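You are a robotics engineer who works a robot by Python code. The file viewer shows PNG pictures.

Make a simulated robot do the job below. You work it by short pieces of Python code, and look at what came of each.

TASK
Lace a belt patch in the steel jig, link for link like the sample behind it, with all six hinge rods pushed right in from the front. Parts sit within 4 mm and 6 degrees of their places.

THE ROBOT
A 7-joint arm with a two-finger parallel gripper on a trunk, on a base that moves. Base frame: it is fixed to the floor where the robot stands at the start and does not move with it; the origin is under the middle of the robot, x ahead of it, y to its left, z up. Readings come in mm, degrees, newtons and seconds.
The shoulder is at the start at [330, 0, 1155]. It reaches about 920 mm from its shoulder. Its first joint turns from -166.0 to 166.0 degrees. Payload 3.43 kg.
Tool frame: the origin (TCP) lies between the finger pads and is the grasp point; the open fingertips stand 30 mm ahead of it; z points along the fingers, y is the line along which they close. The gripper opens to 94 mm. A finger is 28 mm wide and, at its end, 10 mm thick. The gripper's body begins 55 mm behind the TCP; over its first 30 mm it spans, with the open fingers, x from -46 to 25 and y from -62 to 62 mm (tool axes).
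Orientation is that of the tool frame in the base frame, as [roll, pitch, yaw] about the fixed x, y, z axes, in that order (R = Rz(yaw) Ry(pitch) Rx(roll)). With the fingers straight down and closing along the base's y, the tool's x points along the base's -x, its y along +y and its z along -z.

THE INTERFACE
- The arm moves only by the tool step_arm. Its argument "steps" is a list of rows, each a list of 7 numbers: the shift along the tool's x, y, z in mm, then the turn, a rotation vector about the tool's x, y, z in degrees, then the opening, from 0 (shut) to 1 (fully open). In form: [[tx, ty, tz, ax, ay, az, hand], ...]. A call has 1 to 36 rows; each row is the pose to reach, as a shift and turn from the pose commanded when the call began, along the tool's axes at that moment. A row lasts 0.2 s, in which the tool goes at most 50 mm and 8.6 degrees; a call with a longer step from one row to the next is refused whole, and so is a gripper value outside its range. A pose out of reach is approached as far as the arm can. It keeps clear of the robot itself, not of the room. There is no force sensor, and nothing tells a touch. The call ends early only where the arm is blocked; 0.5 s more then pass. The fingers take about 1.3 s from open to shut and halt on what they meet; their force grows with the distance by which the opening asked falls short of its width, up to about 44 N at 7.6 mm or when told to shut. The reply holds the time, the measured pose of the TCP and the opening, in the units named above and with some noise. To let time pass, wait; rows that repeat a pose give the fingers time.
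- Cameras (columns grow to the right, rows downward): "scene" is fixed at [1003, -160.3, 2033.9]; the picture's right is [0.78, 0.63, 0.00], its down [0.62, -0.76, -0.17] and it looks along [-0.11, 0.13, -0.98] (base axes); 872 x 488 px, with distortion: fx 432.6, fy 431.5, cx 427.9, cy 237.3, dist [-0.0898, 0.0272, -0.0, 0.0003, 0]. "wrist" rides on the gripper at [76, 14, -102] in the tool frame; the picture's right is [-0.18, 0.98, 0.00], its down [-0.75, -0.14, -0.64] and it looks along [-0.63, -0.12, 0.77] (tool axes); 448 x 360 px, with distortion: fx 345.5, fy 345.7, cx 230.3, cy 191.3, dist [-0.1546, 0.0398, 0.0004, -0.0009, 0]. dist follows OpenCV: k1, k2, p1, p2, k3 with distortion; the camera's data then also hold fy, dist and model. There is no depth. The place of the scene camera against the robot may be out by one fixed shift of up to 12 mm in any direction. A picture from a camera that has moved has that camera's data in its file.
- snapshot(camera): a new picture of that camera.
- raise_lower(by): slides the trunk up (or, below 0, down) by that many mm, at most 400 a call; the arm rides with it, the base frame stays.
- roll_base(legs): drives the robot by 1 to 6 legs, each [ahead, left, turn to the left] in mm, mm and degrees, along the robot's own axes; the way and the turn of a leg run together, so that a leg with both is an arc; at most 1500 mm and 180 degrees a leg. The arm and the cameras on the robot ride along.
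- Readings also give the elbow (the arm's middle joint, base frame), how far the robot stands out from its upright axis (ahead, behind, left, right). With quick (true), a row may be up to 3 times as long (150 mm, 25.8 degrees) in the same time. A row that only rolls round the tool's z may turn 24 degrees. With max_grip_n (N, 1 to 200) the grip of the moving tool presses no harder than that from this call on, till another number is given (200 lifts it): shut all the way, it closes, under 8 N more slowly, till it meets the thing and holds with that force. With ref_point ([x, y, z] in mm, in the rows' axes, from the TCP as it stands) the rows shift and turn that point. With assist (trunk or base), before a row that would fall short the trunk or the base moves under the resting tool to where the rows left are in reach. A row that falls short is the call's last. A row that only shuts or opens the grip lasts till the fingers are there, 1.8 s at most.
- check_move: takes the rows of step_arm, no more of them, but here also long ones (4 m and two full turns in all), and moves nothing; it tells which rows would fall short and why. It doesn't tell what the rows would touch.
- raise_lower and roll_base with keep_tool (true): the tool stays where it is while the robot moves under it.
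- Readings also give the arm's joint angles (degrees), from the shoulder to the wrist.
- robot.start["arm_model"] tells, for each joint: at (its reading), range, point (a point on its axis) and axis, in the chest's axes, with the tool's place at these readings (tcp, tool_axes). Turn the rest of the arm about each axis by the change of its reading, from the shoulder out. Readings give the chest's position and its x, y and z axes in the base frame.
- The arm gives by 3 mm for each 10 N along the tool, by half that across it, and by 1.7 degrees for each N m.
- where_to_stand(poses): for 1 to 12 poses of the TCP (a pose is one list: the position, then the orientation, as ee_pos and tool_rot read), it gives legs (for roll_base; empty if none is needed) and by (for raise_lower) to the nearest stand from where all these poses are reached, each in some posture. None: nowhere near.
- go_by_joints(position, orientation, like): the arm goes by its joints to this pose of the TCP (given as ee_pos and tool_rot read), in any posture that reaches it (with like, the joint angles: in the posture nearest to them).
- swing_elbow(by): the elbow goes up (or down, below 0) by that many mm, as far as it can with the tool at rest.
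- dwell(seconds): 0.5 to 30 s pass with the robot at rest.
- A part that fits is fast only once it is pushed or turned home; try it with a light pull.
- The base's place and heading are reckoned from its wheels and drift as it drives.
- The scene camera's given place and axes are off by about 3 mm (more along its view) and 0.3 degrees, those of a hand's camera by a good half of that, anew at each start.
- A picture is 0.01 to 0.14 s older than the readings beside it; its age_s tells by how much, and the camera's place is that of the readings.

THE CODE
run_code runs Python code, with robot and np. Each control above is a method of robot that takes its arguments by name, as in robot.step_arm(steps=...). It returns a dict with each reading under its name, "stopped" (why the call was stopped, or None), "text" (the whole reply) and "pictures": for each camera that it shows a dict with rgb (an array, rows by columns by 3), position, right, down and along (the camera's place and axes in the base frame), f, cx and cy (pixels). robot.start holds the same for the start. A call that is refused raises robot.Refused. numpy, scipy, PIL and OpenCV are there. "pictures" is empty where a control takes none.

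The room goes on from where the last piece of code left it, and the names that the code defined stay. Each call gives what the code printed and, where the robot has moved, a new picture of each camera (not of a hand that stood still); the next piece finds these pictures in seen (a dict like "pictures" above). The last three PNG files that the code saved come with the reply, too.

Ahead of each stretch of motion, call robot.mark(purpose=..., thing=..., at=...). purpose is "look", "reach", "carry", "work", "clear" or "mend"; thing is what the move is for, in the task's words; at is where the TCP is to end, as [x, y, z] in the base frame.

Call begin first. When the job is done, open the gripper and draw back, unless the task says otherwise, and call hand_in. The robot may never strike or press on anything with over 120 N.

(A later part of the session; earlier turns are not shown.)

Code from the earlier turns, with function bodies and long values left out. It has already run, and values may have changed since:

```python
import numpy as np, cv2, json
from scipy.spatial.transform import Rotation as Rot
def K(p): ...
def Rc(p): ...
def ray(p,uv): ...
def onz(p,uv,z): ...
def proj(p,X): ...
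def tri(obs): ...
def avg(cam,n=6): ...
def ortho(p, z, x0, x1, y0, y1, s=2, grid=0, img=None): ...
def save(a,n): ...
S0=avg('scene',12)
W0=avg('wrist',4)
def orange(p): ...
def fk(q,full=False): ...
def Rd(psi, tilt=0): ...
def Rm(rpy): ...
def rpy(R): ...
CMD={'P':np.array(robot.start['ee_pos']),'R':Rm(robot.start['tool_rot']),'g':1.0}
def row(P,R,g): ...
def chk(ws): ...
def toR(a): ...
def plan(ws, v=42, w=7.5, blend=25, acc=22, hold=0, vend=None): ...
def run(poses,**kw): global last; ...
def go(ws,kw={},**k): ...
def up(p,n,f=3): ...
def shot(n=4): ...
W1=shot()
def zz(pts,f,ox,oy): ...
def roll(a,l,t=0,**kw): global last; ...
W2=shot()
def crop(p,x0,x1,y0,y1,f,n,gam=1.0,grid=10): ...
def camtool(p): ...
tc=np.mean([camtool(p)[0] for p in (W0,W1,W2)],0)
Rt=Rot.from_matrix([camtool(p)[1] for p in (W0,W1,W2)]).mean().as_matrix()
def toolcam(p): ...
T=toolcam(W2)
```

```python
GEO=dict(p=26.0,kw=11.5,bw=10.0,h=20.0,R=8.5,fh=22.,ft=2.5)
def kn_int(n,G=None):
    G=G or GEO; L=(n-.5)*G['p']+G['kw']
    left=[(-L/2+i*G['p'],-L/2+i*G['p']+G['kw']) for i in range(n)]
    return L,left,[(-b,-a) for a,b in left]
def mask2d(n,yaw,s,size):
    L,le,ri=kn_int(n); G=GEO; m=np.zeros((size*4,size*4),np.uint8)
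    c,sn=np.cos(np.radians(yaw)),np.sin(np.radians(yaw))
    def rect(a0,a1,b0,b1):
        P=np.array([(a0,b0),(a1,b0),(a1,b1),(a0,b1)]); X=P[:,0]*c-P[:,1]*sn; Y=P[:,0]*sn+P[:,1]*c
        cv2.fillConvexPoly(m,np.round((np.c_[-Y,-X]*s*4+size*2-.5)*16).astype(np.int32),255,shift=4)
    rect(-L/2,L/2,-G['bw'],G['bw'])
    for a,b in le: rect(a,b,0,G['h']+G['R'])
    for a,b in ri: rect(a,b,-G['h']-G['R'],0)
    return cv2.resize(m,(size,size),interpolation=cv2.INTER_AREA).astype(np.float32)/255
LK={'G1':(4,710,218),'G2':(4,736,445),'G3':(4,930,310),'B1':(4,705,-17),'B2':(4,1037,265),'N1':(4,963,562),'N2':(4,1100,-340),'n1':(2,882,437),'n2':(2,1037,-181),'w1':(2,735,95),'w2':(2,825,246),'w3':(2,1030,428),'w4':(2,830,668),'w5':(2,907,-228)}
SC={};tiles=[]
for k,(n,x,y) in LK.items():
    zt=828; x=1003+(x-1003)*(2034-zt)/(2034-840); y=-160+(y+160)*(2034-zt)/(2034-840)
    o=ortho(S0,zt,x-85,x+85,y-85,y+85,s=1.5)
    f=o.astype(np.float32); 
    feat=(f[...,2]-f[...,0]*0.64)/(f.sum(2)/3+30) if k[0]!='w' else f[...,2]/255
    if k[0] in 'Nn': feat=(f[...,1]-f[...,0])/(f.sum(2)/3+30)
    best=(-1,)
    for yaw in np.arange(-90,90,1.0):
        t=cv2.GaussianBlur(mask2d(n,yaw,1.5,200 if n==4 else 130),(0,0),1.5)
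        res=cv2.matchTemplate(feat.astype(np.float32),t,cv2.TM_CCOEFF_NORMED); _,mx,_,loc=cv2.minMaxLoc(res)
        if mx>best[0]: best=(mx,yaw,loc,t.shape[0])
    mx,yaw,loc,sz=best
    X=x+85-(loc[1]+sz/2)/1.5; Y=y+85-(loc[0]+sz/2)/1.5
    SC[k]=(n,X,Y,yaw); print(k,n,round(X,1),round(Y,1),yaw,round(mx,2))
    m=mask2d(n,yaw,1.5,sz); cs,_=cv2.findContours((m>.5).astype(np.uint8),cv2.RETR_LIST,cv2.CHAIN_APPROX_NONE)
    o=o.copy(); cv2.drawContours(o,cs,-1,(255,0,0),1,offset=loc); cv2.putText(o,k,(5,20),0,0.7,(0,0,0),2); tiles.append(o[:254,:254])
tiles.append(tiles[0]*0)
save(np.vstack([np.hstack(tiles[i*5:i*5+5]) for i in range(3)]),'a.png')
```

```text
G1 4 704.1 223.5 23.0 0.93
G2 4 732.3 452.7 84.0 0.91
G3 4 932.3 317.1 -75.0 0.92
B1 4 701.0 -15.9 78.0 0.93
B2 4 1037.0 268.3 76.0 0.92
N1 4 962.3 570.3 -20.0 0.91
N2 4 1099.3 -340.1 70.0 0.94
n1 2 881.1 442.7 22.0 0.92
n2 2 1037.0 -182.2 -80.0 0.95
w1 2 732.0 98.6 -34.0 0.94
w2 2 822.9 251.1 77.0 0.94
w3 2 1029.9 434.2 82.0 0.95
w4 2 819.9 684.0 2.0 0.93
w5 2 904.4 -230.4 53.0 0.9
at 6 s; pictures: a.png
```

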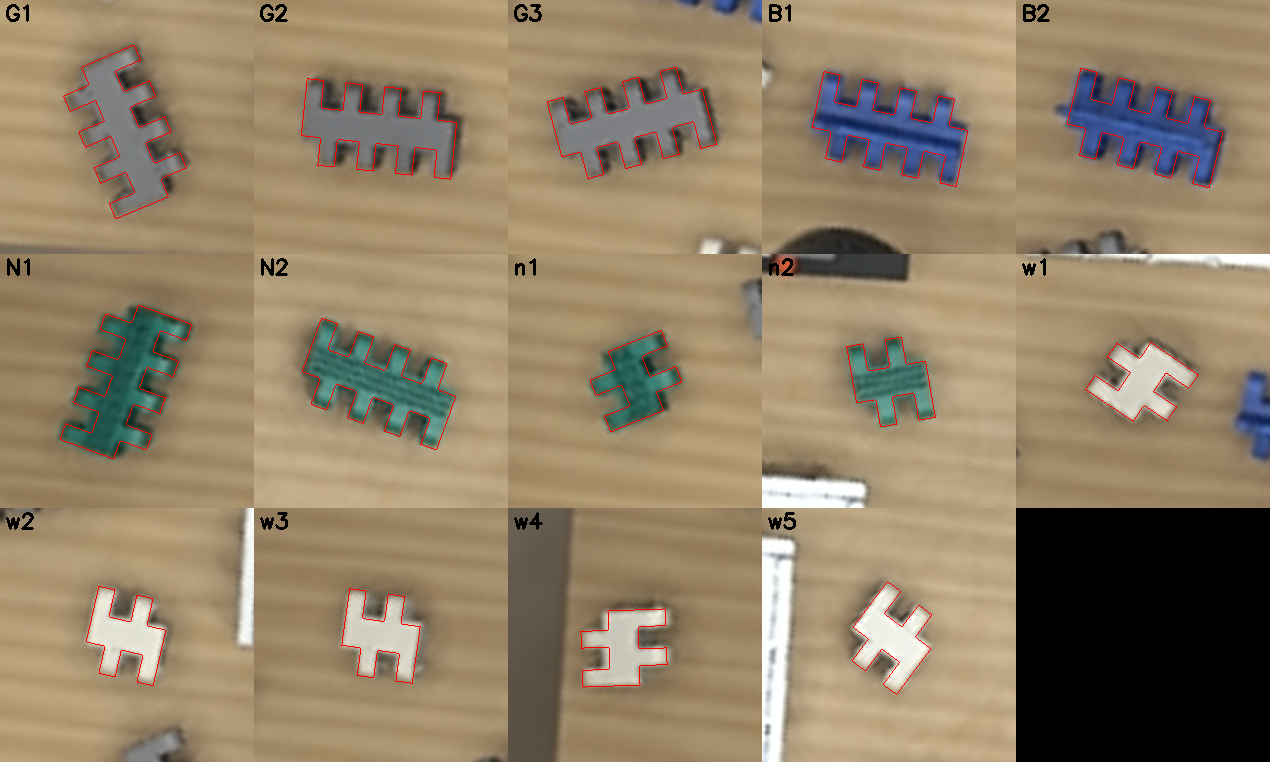

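```python
from scipy.optimize import least_squares
from scipy.ndimage import map_coordinates, gaussian_filter
DC=np.array([0.3,0.83,-0.5])   # where the camera sees the true TCP, tool axes
def toolpose(p):
    R=Rc(p)@Rt.T; return np.array(p['position'])-R@tc,R
def fixcam(p):
    if p.get('fixed'): return p
    P,R=toolpose(p); p['TP'],p['TR']=P,R; p['position']=np.array(p['position'])-R@DC; p['fixed']=True; return p
def boxpl(lo,hi):
    return np.vstack([np.eye(3),-np.eye(3)]),np.r_[hi,-np.array(lo,float)]
def pieces(n,flight=False,G=None):
    G=G or GEO; L,le,ri=kn_int(n,G); R=G['R']; out=[boxpl([-L/2,-G['bw'],0],[L/2,G['bw'],2*R])]
    th=np.radians(np.linspace(-90,90,13))
    for sg,iv in ((1,le),(-1,ri)):
        for a,b in iv:
            N=np.vstack([[1,0,0],[-1,0,0],[0,-sg,0],np.c_[0*th,sg*np.cos(th),np.sin(th)]])
            d=np.r_[b,-a,0,G['h']*np.cos(th)+R*np.sin(th)+R]; out.append((N,d))
    if flight: out.append(boxpl([-L/2,-G['ft'],0],[L/2,G['ft'],2*R+G['fh']]))
    return out
def hidden(o,X,pcs,shr=0.25):
    # o: eye, X: points, both in the pieces' frame
    D=X-o; ln=np.linalg.norm(D,axis=1); hid=np.zeros(len(X),bool)
    for N,d in pcs:
        num=(d-shr)-N@o; den=D@N.T
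        with np.errstate(divide='ignore',invalid='ignore'): t=num/den
        t0=np.where(den<0,t,-np.inf).max(1); t1=np.where(den>0,t,np.inf).min(1)
        hid|=(t0<t1)&(t0<1-0.05/ln)&(t1>0)
    return hid
def fingers(g):
    h=g/2; out=[]
    for sg in (1,-1):
        for (y0,y1,z0,z1,xx) in ((h,h+10.5,-60,30,14),(h-2.5,h+20,-60,9,15),(h,h+24,-60,-8,15)):
            ys=sorted([sg*y0,sg*y1]); out.append(boxpl([-xx,ys[0],z0],[xx,ys[1],z1]))
    return out
def edges(n,eye,flight=False,G=None,bottom=True):
    G=G or GEO; L,le,ri=kn_int(n,G); R=G['R'];T=2*R;h=G['h'];bw=G['bw']; P=[];D=[]
    def seg(p,q,m):
        p=np.array(p,float);q=np.array(q,float); t=(np.arange(m)+.5)/m*.84+.08
        P.append(p+t[:,None]*(q-p)); D.append(np.tile((q-p)/np.linalg.norm(q-p),(m,1)))
    for sg,iv in ((1,le),(-1,ri)):
        iv=sorted(iv)
        e=np.array([eye[1]-sg*h,eye[2]-R]); r=np.linalg.norm(e); a0=np.arctan2(e[1],sg*e[0]); da=np.arccos(R/r)
        for a,b in iv:
            for x in (a,b):
                seg((x,sg*bw,T),(x,sg*h,T),5)
                if bottom: seg((x,sg*bw,0),(x,sg*h,0),3)
                th=np.radians(np.linspace(-80,85,12)); P.append(np.c_[0*th+x,sg*(h+R*np.cos(th)),R+R*np.sin(th)]); D.append(np.c_[0*th,-sg*np.sin(th),np.cos(th)])
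            an=a0-da; an=np.clip(an,-np.pi/2,np.pi/2)
            seg((a,sg*(h+R*np.cos(an)),R+R*np.sin(an)),(b,sg*(h+R*np.cos(an)),R+R*np.sin(an)),6)
        ends=[-L/2]+[v for ab in iv for v in ab]+[L/2]
        for i in range(0,len(ends),2):
            if (i==0 and sg==1) or (i==len(ends)-2 and sg==-1): continue
            seg((ends[i],sg*bw,T),(ends[i+1],sg*bw,T),7)
            if bottom: seg((ends[i],sg*bw,0),(ends[i+1],sg*bw,0),4)
        seg((sg*L/2,sg*bw,0),(sg*L/2,sg*bw,T),5)
        seg((sg*L/2,-bw,T),(sg*L/2,bw,T),9)
        if bottom: seg((sg*L/2,-bw,0),(sg*L/2,bw,0),7)
        if flight:
            seg((-L/2,sg*G['ft'],T+G['fh']),(L/2,sg*G['ft'],T+G['fh']),16)
            seg((-L/2,sg*G['ft'],T),(L/2,sg*G['ft'],T),10)
            seg((sg*L/2,-G['ft'],T+G['fh']),(sg*L/2,G['ft'],T+G['fh']),2)
            for s2 in (1,-1): seg((sg*L/2,s2*G['ft'],T),(sg*L/2,s2*G['ft'],T+G['fh']),4)
    return np.vstack(P),np.vstack(D)
def lR(l): return Rot.from_euler('ZYX',[l['yaw'],l.get('pitch',0),l.get('roll',0)],degrees=True).as_matrix()
def lP(l): return np.array([l['x'],l['y'],l['z']])
def mk(name,x,y,z,yaw): return dict(name=name,n=4 if name[0] in 'GBN' else 2,fl=name[0]=='B',x=x,y=y,z=z,yaw=yaw,pitch=0.,roll=0.)
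def inview(uv):
    return (uv[:,0]>3)&(uv[:,0]<444)&(uv[:,1]>3)&(uv[:,1]<260-(uv[:,0]-22)*51/415)&~((uv[:,0]>418)&(uv[:,1]>192))&~((uv[:,0]<52)&(uv[:,1]>246))
def visible(p,X,links):
    o=p['position']; uv=proj(p,X); ok=inview(uv)&((X-o)@Rc(p)[:,2]>20)
    ok&=np.abs(((X-o)@Rc(p))[:,:2]/((X-o)@Rc(p))[:,2:]).max(1)<0.9
    ok&=~hidden(p['TR'].T@(o-p['TP']),(X-p['TP'])@p['TR'],fingers(p['g']),shr=-0.8)
    for m in links:
        R=lR(m); ok&=~hidden(R.T@(o-lP(m)),(X-lP(m))@R,pieces(m['n'],m['fl']))
    return ok
def ledges(p,l,G=None):
    R=lR(l); P,D=edges(l['n'],R.T@(p['position']-lP(l)),l['fl'],G); return P@R.T+lP(l),D@R.T
def grads(p,s):
    c=p.setdefault('gr',{})
    if s not in c:
        f=np.sqrt(p['rgb'].astype(np.float32))*16
        c[s]=[(gaussian_filter(f[...,k],s,order=(0,1)),gaussian_filter(f[...,k],s,order=(1,0))) for k in range(3)]
    return c[s]
def gnorm(p,uv,nr,s):
    t=0
    for gx,gy in grads(p,s):
        co=[uv[...,1].ravel(),uv[...,0].ravel()]
        t=t+(map_coordinates(gx,co,order=1,mode='nearest').reshape(uv.shape[:-1])*nr[...,0]+map_coordinates(gy,co,order=1,mode='nearest').reshape(uv.shape[:-1])*nr[...,1])**2
    return np.sqrt(t)
def normals(p,X,D):
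    uv=proj(p,X); t=proj(p,X+D*.2)-uv; t/=np.linalg.norm(t,axis=1)[:,None]+1e-9; return uv,np.c_[-t[:,1],t[:,0]]
def search(p,X,D,win,s=0.8):
    uv,nr=normals(p,X,D); ts=np.arange(-win-1,win+1.01,0.25)
    g=gnorm(p,uv[:,None]+nr[:,None]*ts[None,:,None],nr[:,None],s)
    g=gaussian_filter(g,(0,1.5))
    pk=(g[:,1:-1]>=g[:,:-2])&(g[:,1:-1]>g[:,2:])
    sc=np.where(pk,np.sqrt(g[:,1:-1])*np.exp(-.5*(ts[1:-1]/(win*.8))**2),0); i=sc.argmax(1)+1; k=np.arange(len(i))
    a,b,c=g[k,i-1],g[k,i],g[k,i+1]; dt=np.clip(.5*(a-c)/(a-2*b+c-1e-9),-1,1)*.25
    w=np.clip((b-1.0)/6,0,1)*(sc.max(1)>0)
    return uv+nr*(ts[i]+dt)[:,None],nr,np.sqrt(w)
def coarse(p,l,others=(),rng=8,ang=4,step=1.0,s=1.3):
    best=(-1,); X,D=ledges(p,l); ok=visible(p,X,[l]+list(others)); X=X[ok];D=D[ok]
    d=np.arange(-rng,rng+.01,step); dx,dy=[v.ravel() for v in np.meshgrid(d,d)]
    for a in np.arange(-ang,ang+.01,1.5 if ang else 1):
        Q=Rot.from_euler('z',a,degrees=True).as_matrix(); X2=(X-lP(l))@Q.T+lP(l); uv,nr=normals(p,X2,D@Q.T)
        U=proj(p,(X2[None]+np.c_[dx,dy,0*dx][:,None]).reshape(-1,3)).reshape(len(dx),-1,2)
        sc=np.sqrt(np.minimum(gnorm(p,U,nr[None],s),15)).mean(1); i=sc.argmax()
        if sc[i]>best[0]: best=(sc[i],dx[i],dy[i],a)
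    l=dict(l); l['x']+=best[1]; l['y']+=best[2]; l['yaw']+=best[3]; return l
def fit(ps,l,others=(),free=('x','y','yaw'),geo=(),wins=(3,2,1.5,1.2,1.2),show=True):
    ps=ps if isinstance(ps,list) else [ps]; l=dict(l); G=dict(GEO)
    for win in wins:
        obs=[]
        for p in ps:
            X,D=ledges(p,l,G); ok=visible(p,X,[l]+list(others))
            if ok.sum()>3: obs.append((p,ok)+search(p,X[ok],D[ok],win))
        def un(v):
            m=dict(l); m.update(zip(free,v)); g=dict(G); g.update(zip(geo,v[len(free):])); return m,g
        def res(v):
            m,g=un(v); return np.concatenate([((proj(p,ledges(p,m,g)[0][ok])-t)*nr).sum(1)*w for p,ok,t,nr,w in obs])
        r=least_squares(res,[l[k] for k in free]+[G[k] for k in geo],loss='cauchy',f_scale=max(.4,win/4),diff_step=None,x_scale=1.0,max_nfev=15)
        l,G=un(r.x)
    ww=np.concatenate([o[4] for o in obs]); rms=np.sqrt((np.minimum(r.fun**2,2)).sum()/(ww**2).sum()); l['rms']=rms; l['N']=int((ww**2).sum())
    sd=np.sqrt(np.diag(np.linalg.pinv(r.jac.T@r.jac)))*rms*2
    if show: print(l['name'],{k:round(float(l[k]),2) for k in free},{k:round(float(G[k]),2) for k in geo},'rms %.2f n %d'%(rms,l['N']),'sd',sd.round(2))
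    return (l,G) if geo else l
def overlay(p,links,n='w.png',f=3,extra=None,box=(0,448,0,270),gam=0.85):
    x0,x1,y0,y1=box; a=crop(p,x0,x1,y0,y1,f,None,gam,0)
    for l in links:
        X,D=ledges(p,l); ok=visible(p,X,links)
        for u in proj(p,X[ok]): cv2.circle(a,(int((u[0]-x0+.5)*f),int((u[1]-y0+.5)*f)),1,(255,0,0) if l['name'][0] in 'wGB' else (255,255,0),-1)
    if extra is not None:
        ok=visible(p,extra,links)
        for u in proj(p,extra[ok]): cv2.circle(a,(int((u[0]-x0+.5)*f),int((u[1]-y0+.5)*f)),1,(0,120,255),-1)
    save(a,n)
for p in (W1,W2): fixcam(p)
_shot=shot
def shot(n=3): return fixcam(_shot(n))
l=coarse(W1,mk('B1',716,-22,812,78)); print(l)
l=fit(W1,l); l,G=fit(W1,l,geo=('p','kw','bw','h','R','fh','ft'),wins=(4,3,2,1.5,1.2,1.2)); GEO.update(G)
overlay(W1,[l],'a.png',8,box=(135,335,5,120))
```

```text
{'name': 'B1', 'n': 4, 'fl': True, 'x': np.float64(716.0), 'y': np.float64(-22.0), 'z': 812, 'yaw': np.float64(78.5), 'pitch': 0.0, 'roll': 0.0}
B1 {'x': 716.07, 'y': -22.35, 'yaw': 77.94} {} rms 0.75 n 339 sd [0.15 0.14 0.23]
B1 {'x': 716.33, 'y': -22.37, 'yaw': 77.97} {'p': 25.64, 'kw': 11.38, 'bw': 11.37, 'h': 21.14, 'R': 7.34, 'fh': 25.48, 'ft': 2.98} rms 0.44 n 280 sd [0.32 0.1  0.12 0.1  0.19 0.31 0.52 0.35 0.85 0.14]
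at 6 s; pictures: a.png
```

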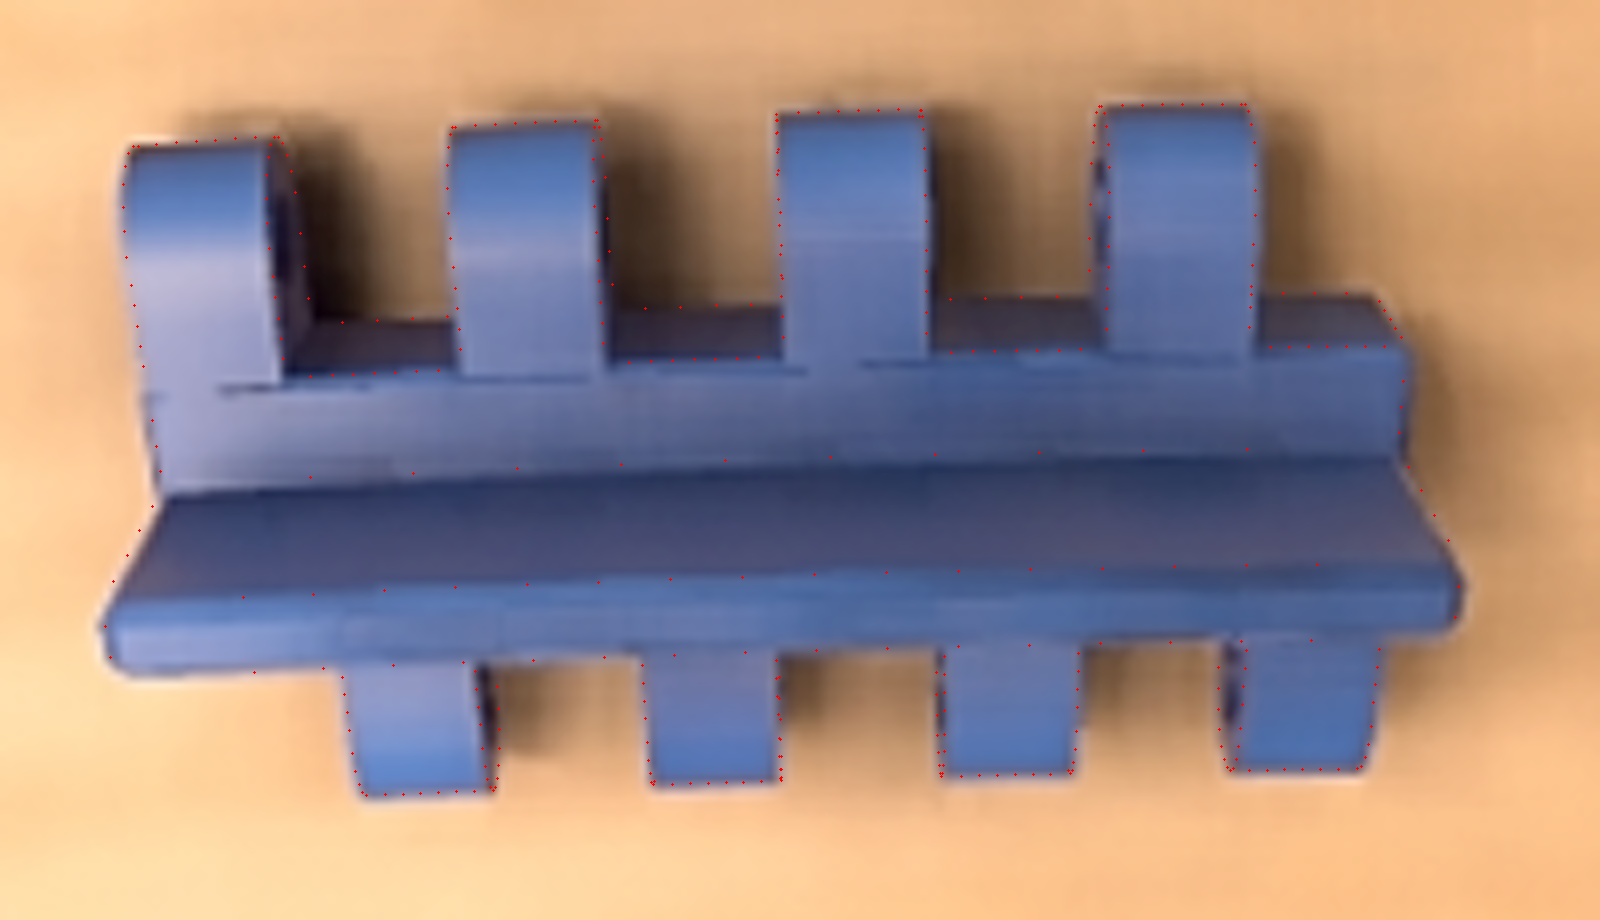

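```python
OFF=np.array([15.3,-6.5])
def sc(k): return SC[k][1]+OFF[0],SC[k][2]+OFF[1],SC[k][3]
P,R=toolpose(W2); print(P,rpy(R))
J=lambda x,y,a:((x,y,910),a)
for k,dy in (('G3',0),('w2',-90),('n1',0),('N1',0),('G2',0),('G2',-180),('w3',-90),('w4',0),('n2',0),('n2',90),('B2',0),('B2',-180)):
    x,y,a=sc(k); print(k,a+dy,end=': '); chk([((x,y,900),a+dy),((x,y,847),a+dy)])
for x,y,a in ((865,75,-93),(865,75,87),(965,30,-93),(965,30,87),(960,-130,-93)):
    print(x,y,a,end=': '); chk([((x,y,900),a)])
```

```text
[877.23 166.79 945.51] [-179.88    0.08  176.66]
G3 -75.0: every row is in reach
w2 -13.0: every row is in reach
n1 22.0: every row is in reach
N1 -20.0: every row is in reach
G2 84.0: every row is in reach
G2 -96.0: every row is in reach
w3 -8.0: every row is in reach
w4 2.0: every row is in reach
n2 -80.0: every row is in reach
n2 10.0: every row is in reach
B2 76.0: every row is in reach
B2 -104.0: every row is in reach
865 75 -93: every row is in reach
865 75 87: every row is in reach
965 30 -93: every row is in reach
965 30 87: every row is in reach
960 -130 -93: every row is in reach
at 6 s; pictures: scene, wrist
```

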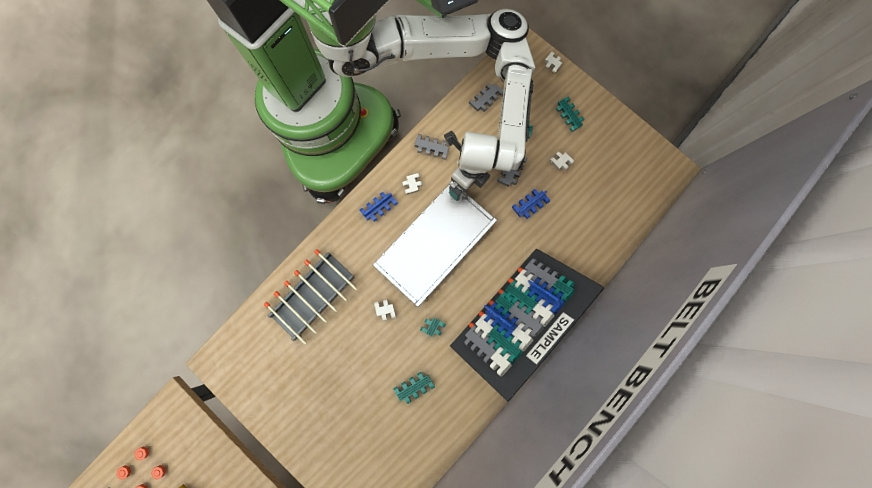

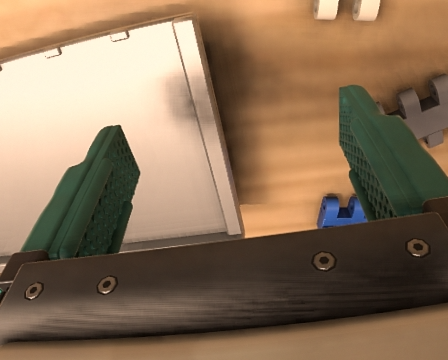

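```python
CMD['P'],CMD['R']=toolpose(W2)
x,y,a=sc('G3')
robot.mark(purpose='reach',thing='long grey link',at=[x,y,847])
go([((x,y,885),a,80/94)])
W3=shot(); print(W3['TP'],rpy(W3['TR']))
g3=coarse(W3,mk('G3',x,y,812,a)); g3=fit(W3,g3)
g3b=fit(W2,g3)
g3,G=fit([W3,W2],g3,free=('x','y','z','yaw'),geo=('p','kw','bw','h','R'),wins=(4,3,2,1.5,1.2,1.2))
G0=dict(GEO); GEO.update(G); overlay(W3,[g3],'a.png',4); overlay(W2,[g3],'b.png',4)
```

```text
t 9.1 ee [947.0, 312.3, 885.4] err [-0.6  1.7  0.4] [ 0.12 -0.07  0.1 ] grip 79.7 q [-65.4, 81.5, 90.9, 96.7, -81.3, -90.0, 43.6] elb [678.4, 506.0, 1096.1] chest [492.6, 189.3, 1150.6]
[946.01 311.93 884.46] [179.86  -0.14 105.04]
G3 {'x': 943.25, 'y': 305.0, 'yaw': -75.5} {} rms 0.64 n 373 sd [0.11 0.11 0.19]
G3 {'x': 945.0, 'y': 302.66, 'yaw': -80.49} {} rms 0.87 n 24 sd [0.89 1.46 3.51]
G3 {'x': 943.32, 'y': 307.06, 'z': 815.12, 'yaw': -75.46} {'p': 25.17, 'kw': 11.33, 'bw': 11.19, 'h': 20.18, 'R': 7.89} rms 0.47 n 344 sd [0.08 0.22 0.54 0.11 0.08 0.11 0.12 0.21 0.19]
at 9 s; pictures: scene, wrist, a.png, b.png
```

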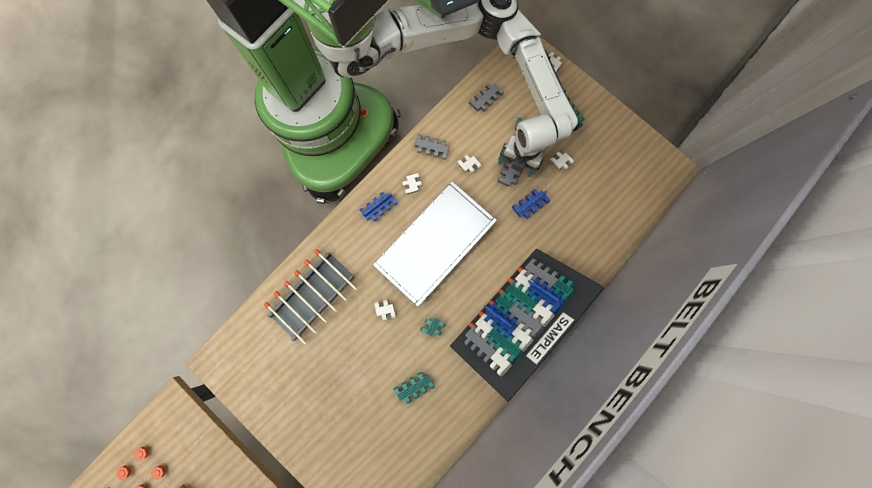

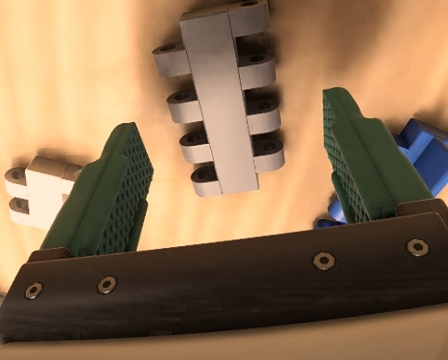

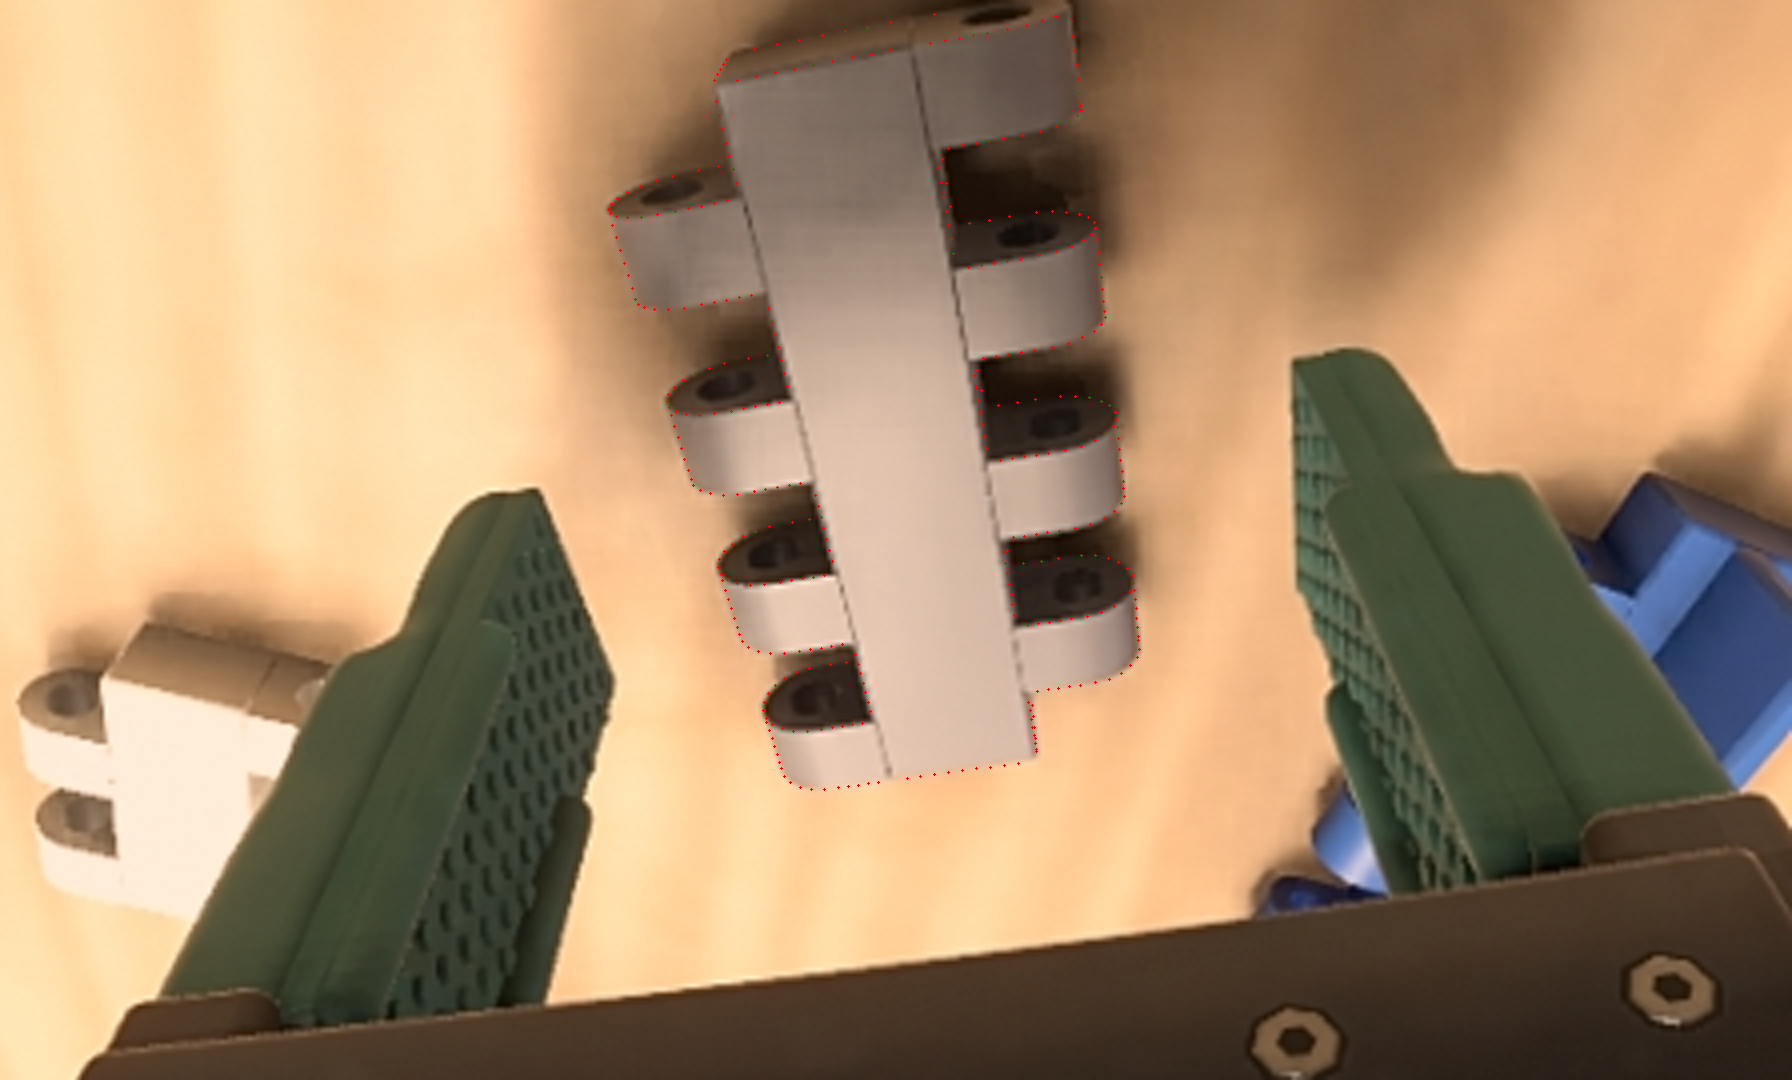

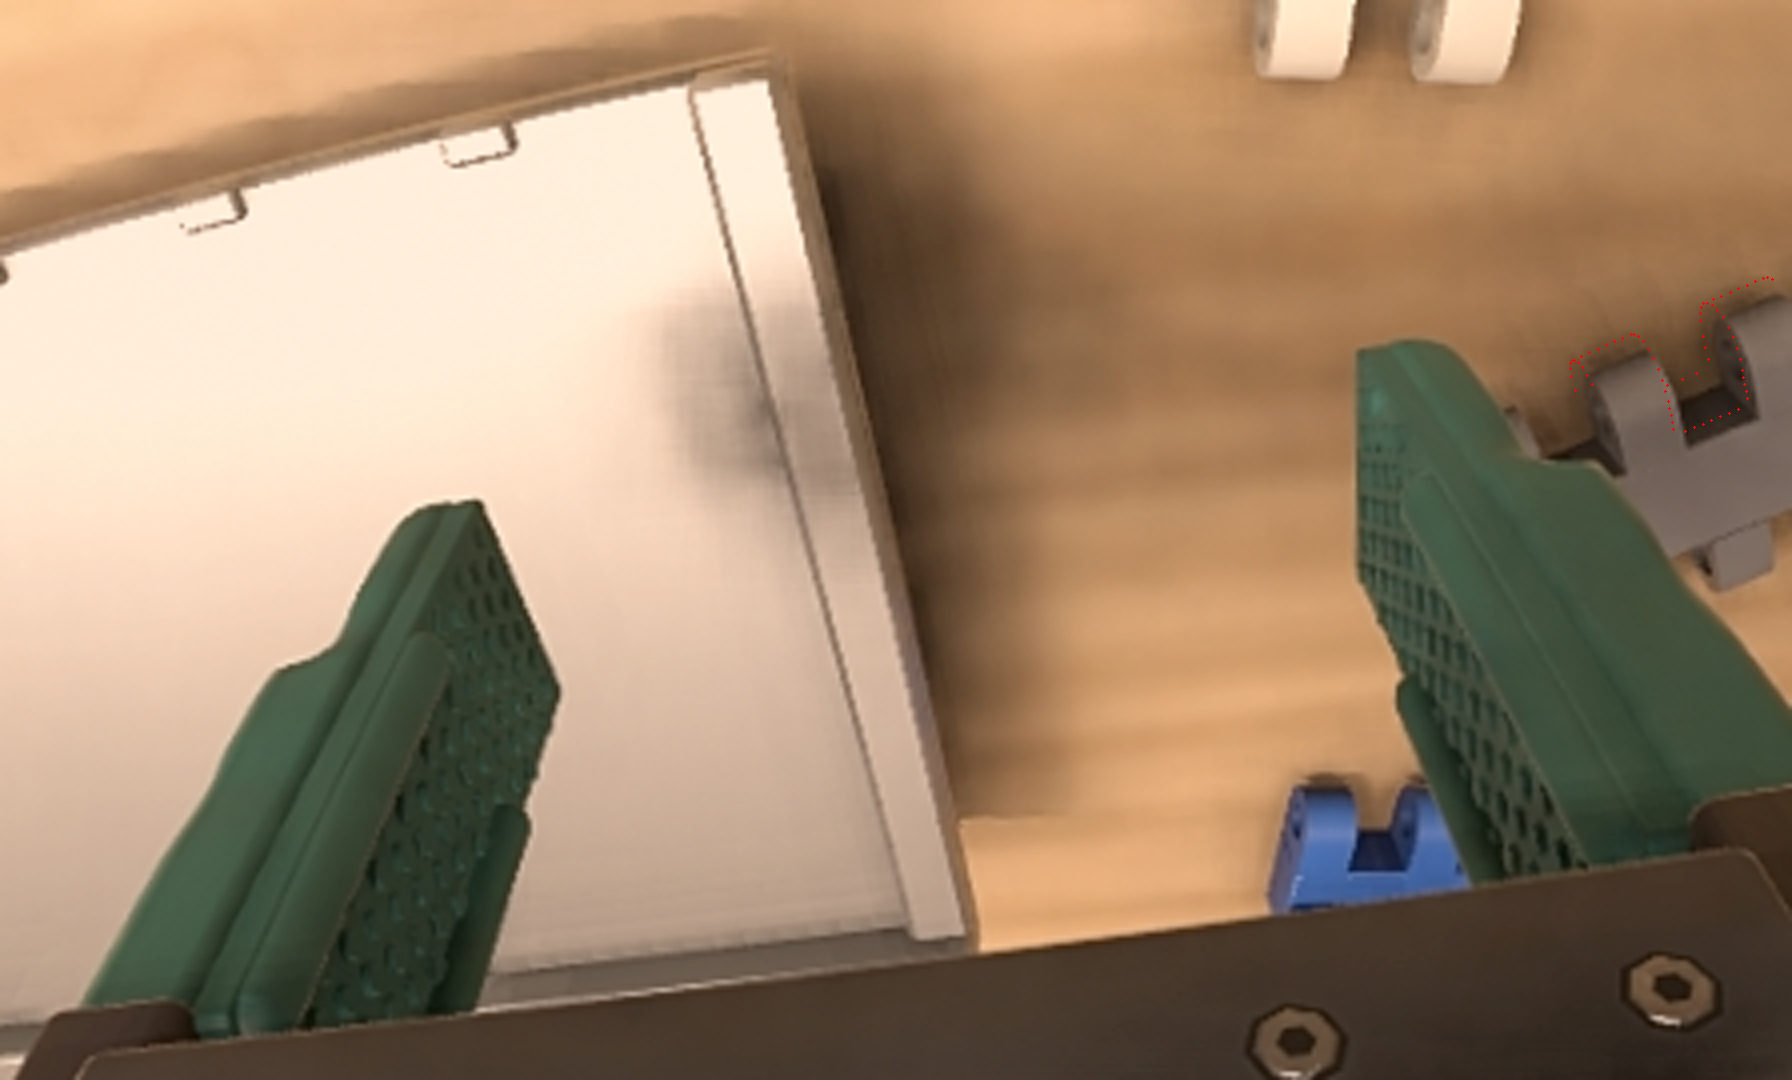

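```python
Gk=dict(GEO)
for z in (817,819,821,823):
    s_=(W3['position'][2]-z)/(W3['position'][2]-815.12)
    GEO.update({k:v*s_ for k,v in Gk.items()})
    c=W3['position']+(lP(g3)-W3['position'])*s_
    l,G=fit([W3,W2],mk('G3',c[0],c[1],z,g3['yaw']),free=('x','y','z','yaw'),geo=('p','kw','bw','h','R'),wins=(3,2,1.5,1.2,1.2))
    if z==821: best=(l,G)
l,G=best; GEO.update(G); overlay(W2,[l],'b.png',8,box=(360,448,60,160))
```

```text
G3 {'x': 943.29, 'y': 307.8, 'z': 816.65, 'yaw': -75.47} {'p': 24.94, 'kw': 11.22, 'bw': 11.1, 'h': 20.02, 'R': 7.83} rms 0.45 n 413 sd [0.06 0.15 0.37 0.09 0.06 0.1  0.11 0.18 0.16]
G3 {'x': 943.29, 'y': 307.81, 'z': 816.63, 'yaw': -75.47} {'p': 24.94, 'kw': 11.21, 'bw': 11.09, 'h': 20.01, 'R': 7.85} rms 0.46 n 413 sd [0.06 0.16 0.4  0.09 0.06 0.11 0.11 0.2  0.19]
G3 {'x': 943.2, 'y': 310.09, 'z': 821.49, 'yaw': -75.47} {'p': 24.24, 'kw': 10.91, 'bw': 10.79, 'h': 19.46, 'R': 7.59} rms 0.45 n 400 sd [0.06 0.15 0.34 0.09 0.06 0.1  0.1  0.18 0.16]
G3 {'x': 943.19, 'y': 310.08, 'z': 821.46, 'yaw': -75.47} {'p': 24.24, 'kw': 10.9, 'bw': 10.79, 'h': 19.46, 'R': 7.6} rms 0.46 n 403 sd [0.06 0.16 0.36 0.09 0.06 0.11 0.11 0.18 0.16]
at 9 s; pictures: b.png
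```

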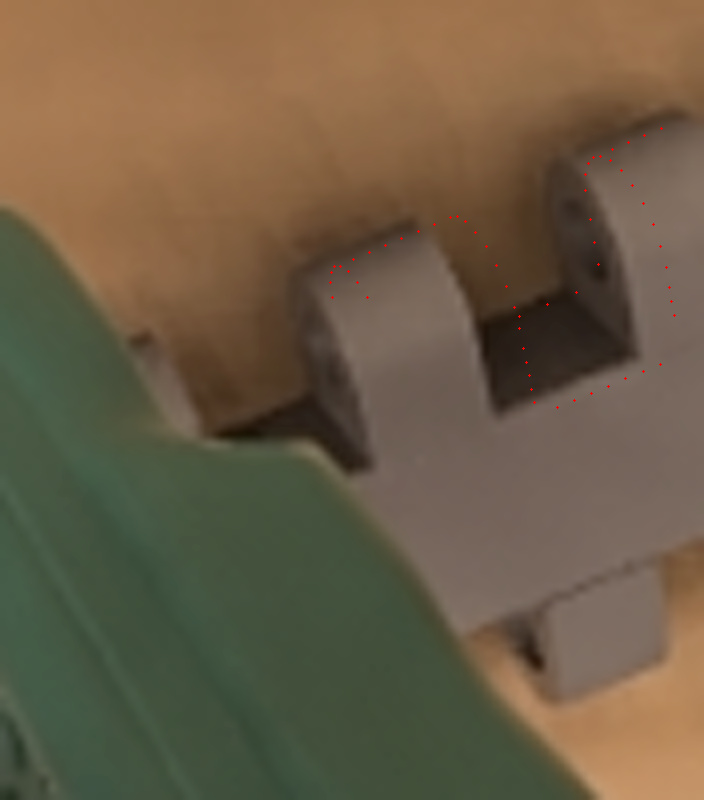

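```python
GEO.update(p=25.,kw=11.25,bw=11.1,h=20.05,R=7.9,fh=24.5,ft=2.9)
g3=fit(W3,mk('G3',943.3,307.7,816.4,-75.5),free=('x','y','z','yaw'))
ZT=g3['z']
def sync(p): CMD['P'],CMD['R']=p['TP'].copy(),p['TR'].copy()
sync(W3)
go([((g3['x'],g3['y'],ZT+35.5),g3['yaw'])],v=20,acc=12)
W4=shot(); print(W4['TP'],rpy(W4['TR']))
l=fit(W4,g3,free=('x','y','z','yaw'))
l2,G=fit([W3,W4],g3,free=('x','y','z','yaw'),geo=('p','kw','bw','h','R'))
overlay(W4,[l],'a.png',4)
```

```text
G3 {'x': 943.3, 'y': 307.58, 'z': 816.1, 'yaw': -75.46} {} rms 0.41 n 370 sd [0.05 0.1  0.19 0.08]
t 10.1 ee [944.5, 308.7, 852.0] err [1.2 1.1 0.4] [-0.27  0.24  0.26] grip 79.7 q [-65.2, 78.9, 93.7, 95.8, -78.9, -87.6, 44.2] elb [678.2, 504.9, 1081.2] chest [492.9, 187.5, 1153.0]
[945.19 307.95 851.59] [-179.78    0.19  104.63]
G3 {'x': 944.74, 'y': 307.52, 'z': 817.05, 'yaw': -75.49} {} rms 0.48 n 386 sd [0.05 0.08 0.14 0.08]
G3 {'x': 943.08, 'y': 313.61, 'z': 828.9, 'yaw': -75.4} {'p': 23.29, 'kw': 10.65, 'bw': -47.56, 'h': 18.74, 'R': 7.17} rms 0.74 n 132 sd [0.22 1.39 2.81 0.3  0.46 0.44 1.02 0.64 0.48]
at 10 s; pictures: scene, wrist, a.png
```

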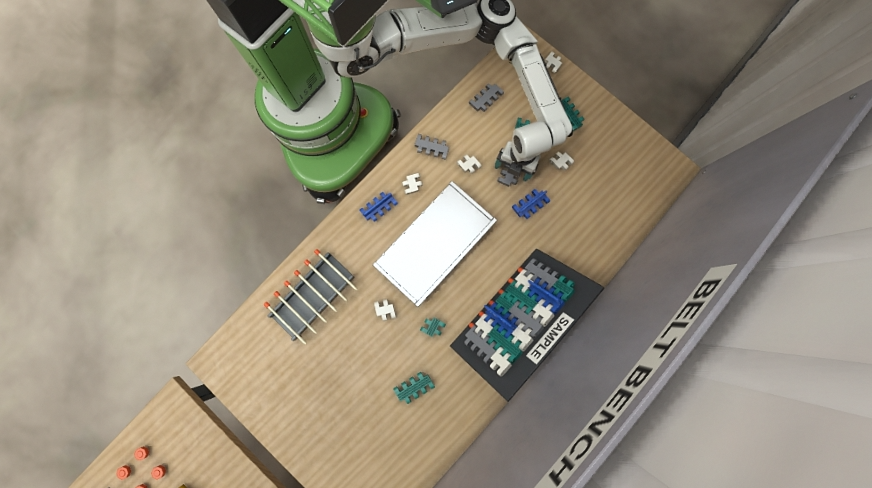

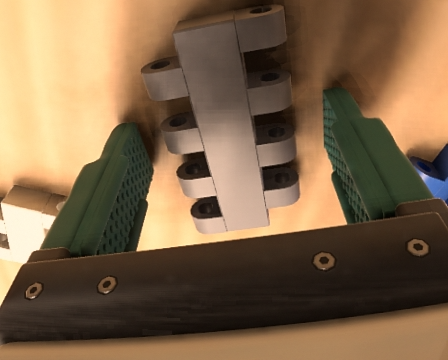

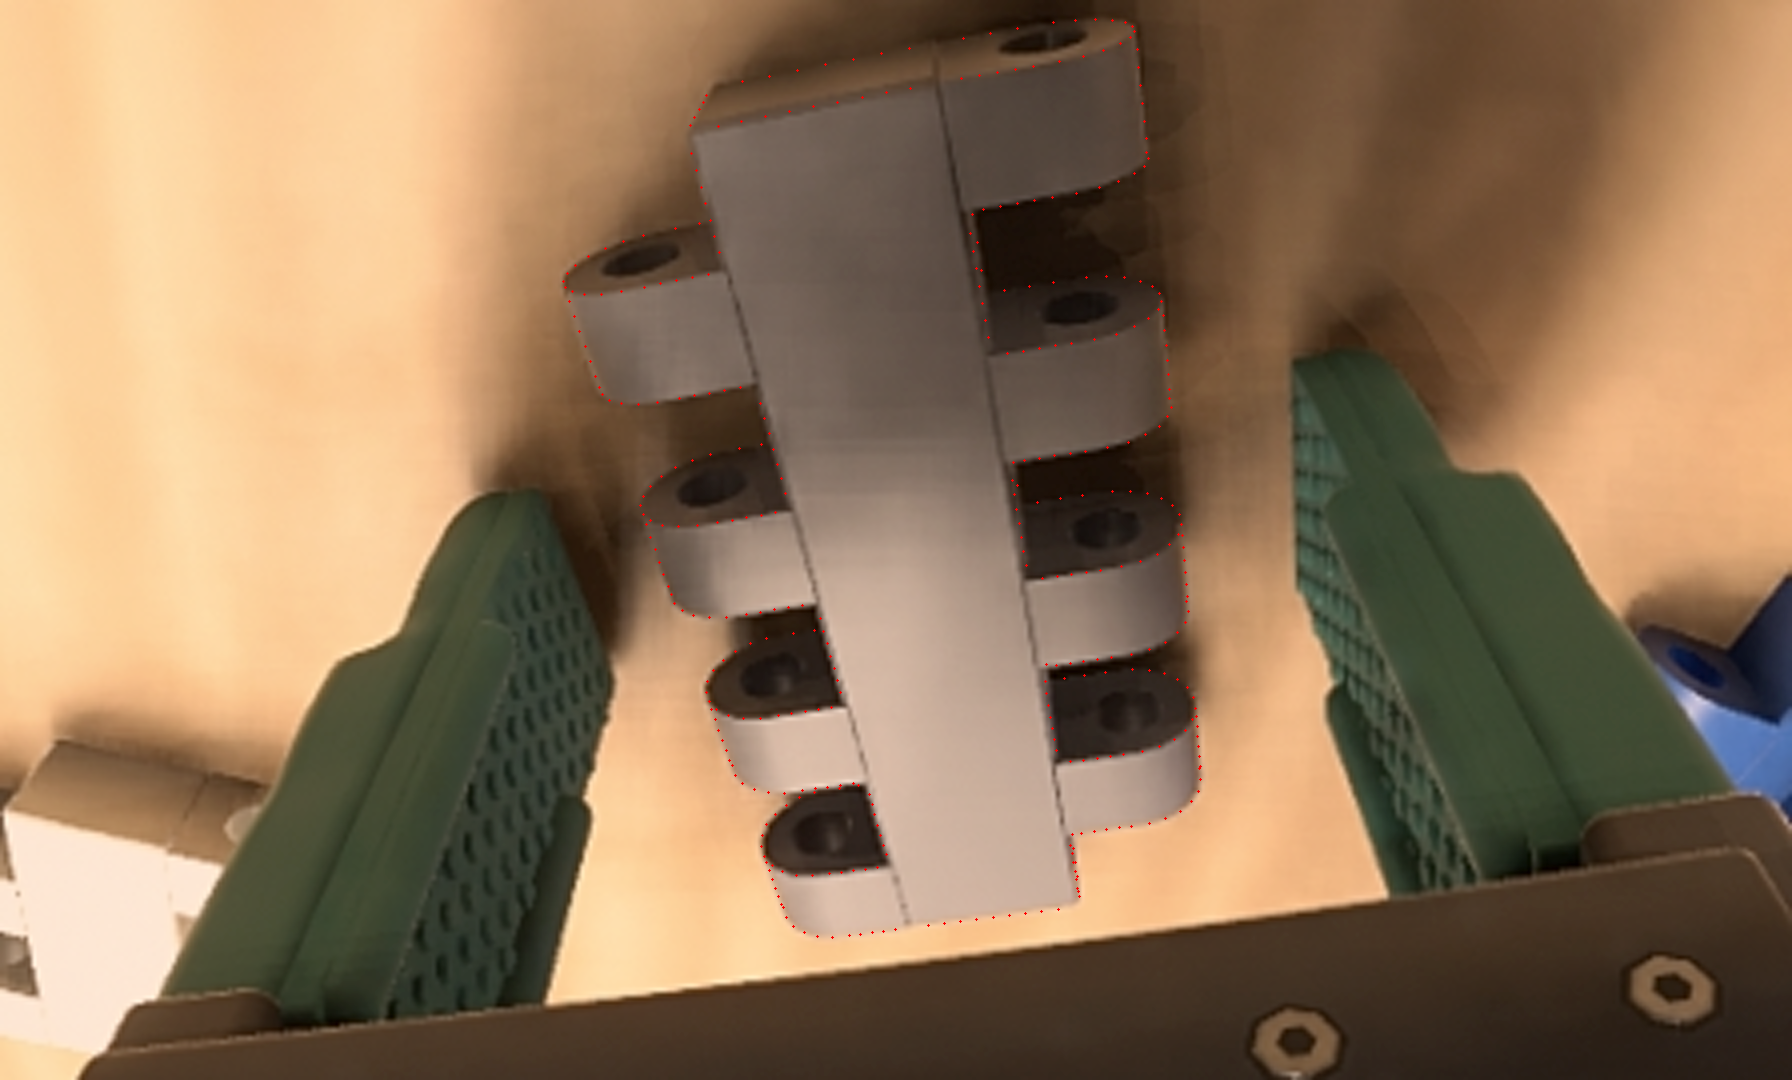

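```python
def grip(g,**kw): return run([(CMD['P'].copy(),CMD['R'].copy(),g)],**kw)
r=grip(0.0,max_grip_n=25)
W5=shot(); print(W5['TP'],rpy(W5['TR']),r['text'])
def atcmd(p,P=None,R=None):
    # the same picture, with the camera placed by the commanded pose (free of reading noise)
    q=dict(p); P=p['cmd'][0] if P is None else P; R=p['cmd'][1] if R is None else R
    q['TP'],q['TR']=P.copy(),R.copy(); q['position']=P+R@(tc-DC); q['right'],q['down'],q['along']=(R@Rt).T; return q
Q=atcmd(W5); l=fit(Q,g3,free=('x','y','z','yaw')); l=fit(Q,l,free=('x','y','z','yaw','pitch','roll')); print(CMD['P'])
l0=fit(atcmd(W4),g3,free=('x','y','z','yaw','pitch','roll'))
overlay(Q,[l],'a.png',4)
```

```text
t 11.7 ee [944.5, 308.4, 852.4] err [1.2 0.8 0.8] [-0.17  0.27  0.16] grip 55.3 q [-65.1, 78.9, 93.7, 95.8, -78.9, -87.7, 44.1] elb [679.1, 500.9, 1080.5] chest [492.8, 187.5, 1153.0]
[945.28 306.81 852.44] [-179.7     0.14  104.67] time: 11.7
ee_pos: [944.5, 308.4, 852.4]
tool_rot: [-179.7, 0.1, 104.7]
grip_width: 55.3
joint angles: [-65.1, 78.9, 93.7, 95.8, -78.9, -87.7, 44.1]
elbow: [679.1, 500.9, 1080.5]
joints allow a turn about the tool's z of: [100.0, -220.0]
trunk travel left (down, up): [-348.0, 262.0]
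robot x, y, heading: [163.0, 185.0, 0.1]
stands out: [861.0, 450.0, 389.0, 314.0]
chest position: [492.8, 187.5, 1153.0]
chest axes: [[1.0, 0.001, -0.0002], [-0.001, 1.0, -0.0001], [0.0002, 0.0001, 1.0]]
G3 {'x': 943.4, 'y': 307.98, 'z': 816.77, 'yaw': -75.49} {} rms 0.42 n 330 sd [0.05 0.08 0.14 0.07]
G3 {'x': 943.37, 'y': 308.0, 'z': 816.79, 'yaw': -75.55, 'pitch': 0.06, 'roll': -0.28} {} rms 0.39 n 328 sd [0.06 0.12 0.17 0.09 0.15 0.24]
[943.3  307.58 851.6 ]
G3 {'x': 942.93, 'y': 307.26, 'z': 817.01, 'yaw': -75.62, 'pitch': 0.15, 'roll': 0.03} {} rms 0.47 n 385 sd [0.06 0.12 0.17 0.09 0.17 0.25]
at 12 s; pictures: scene, wrist, a.png
```

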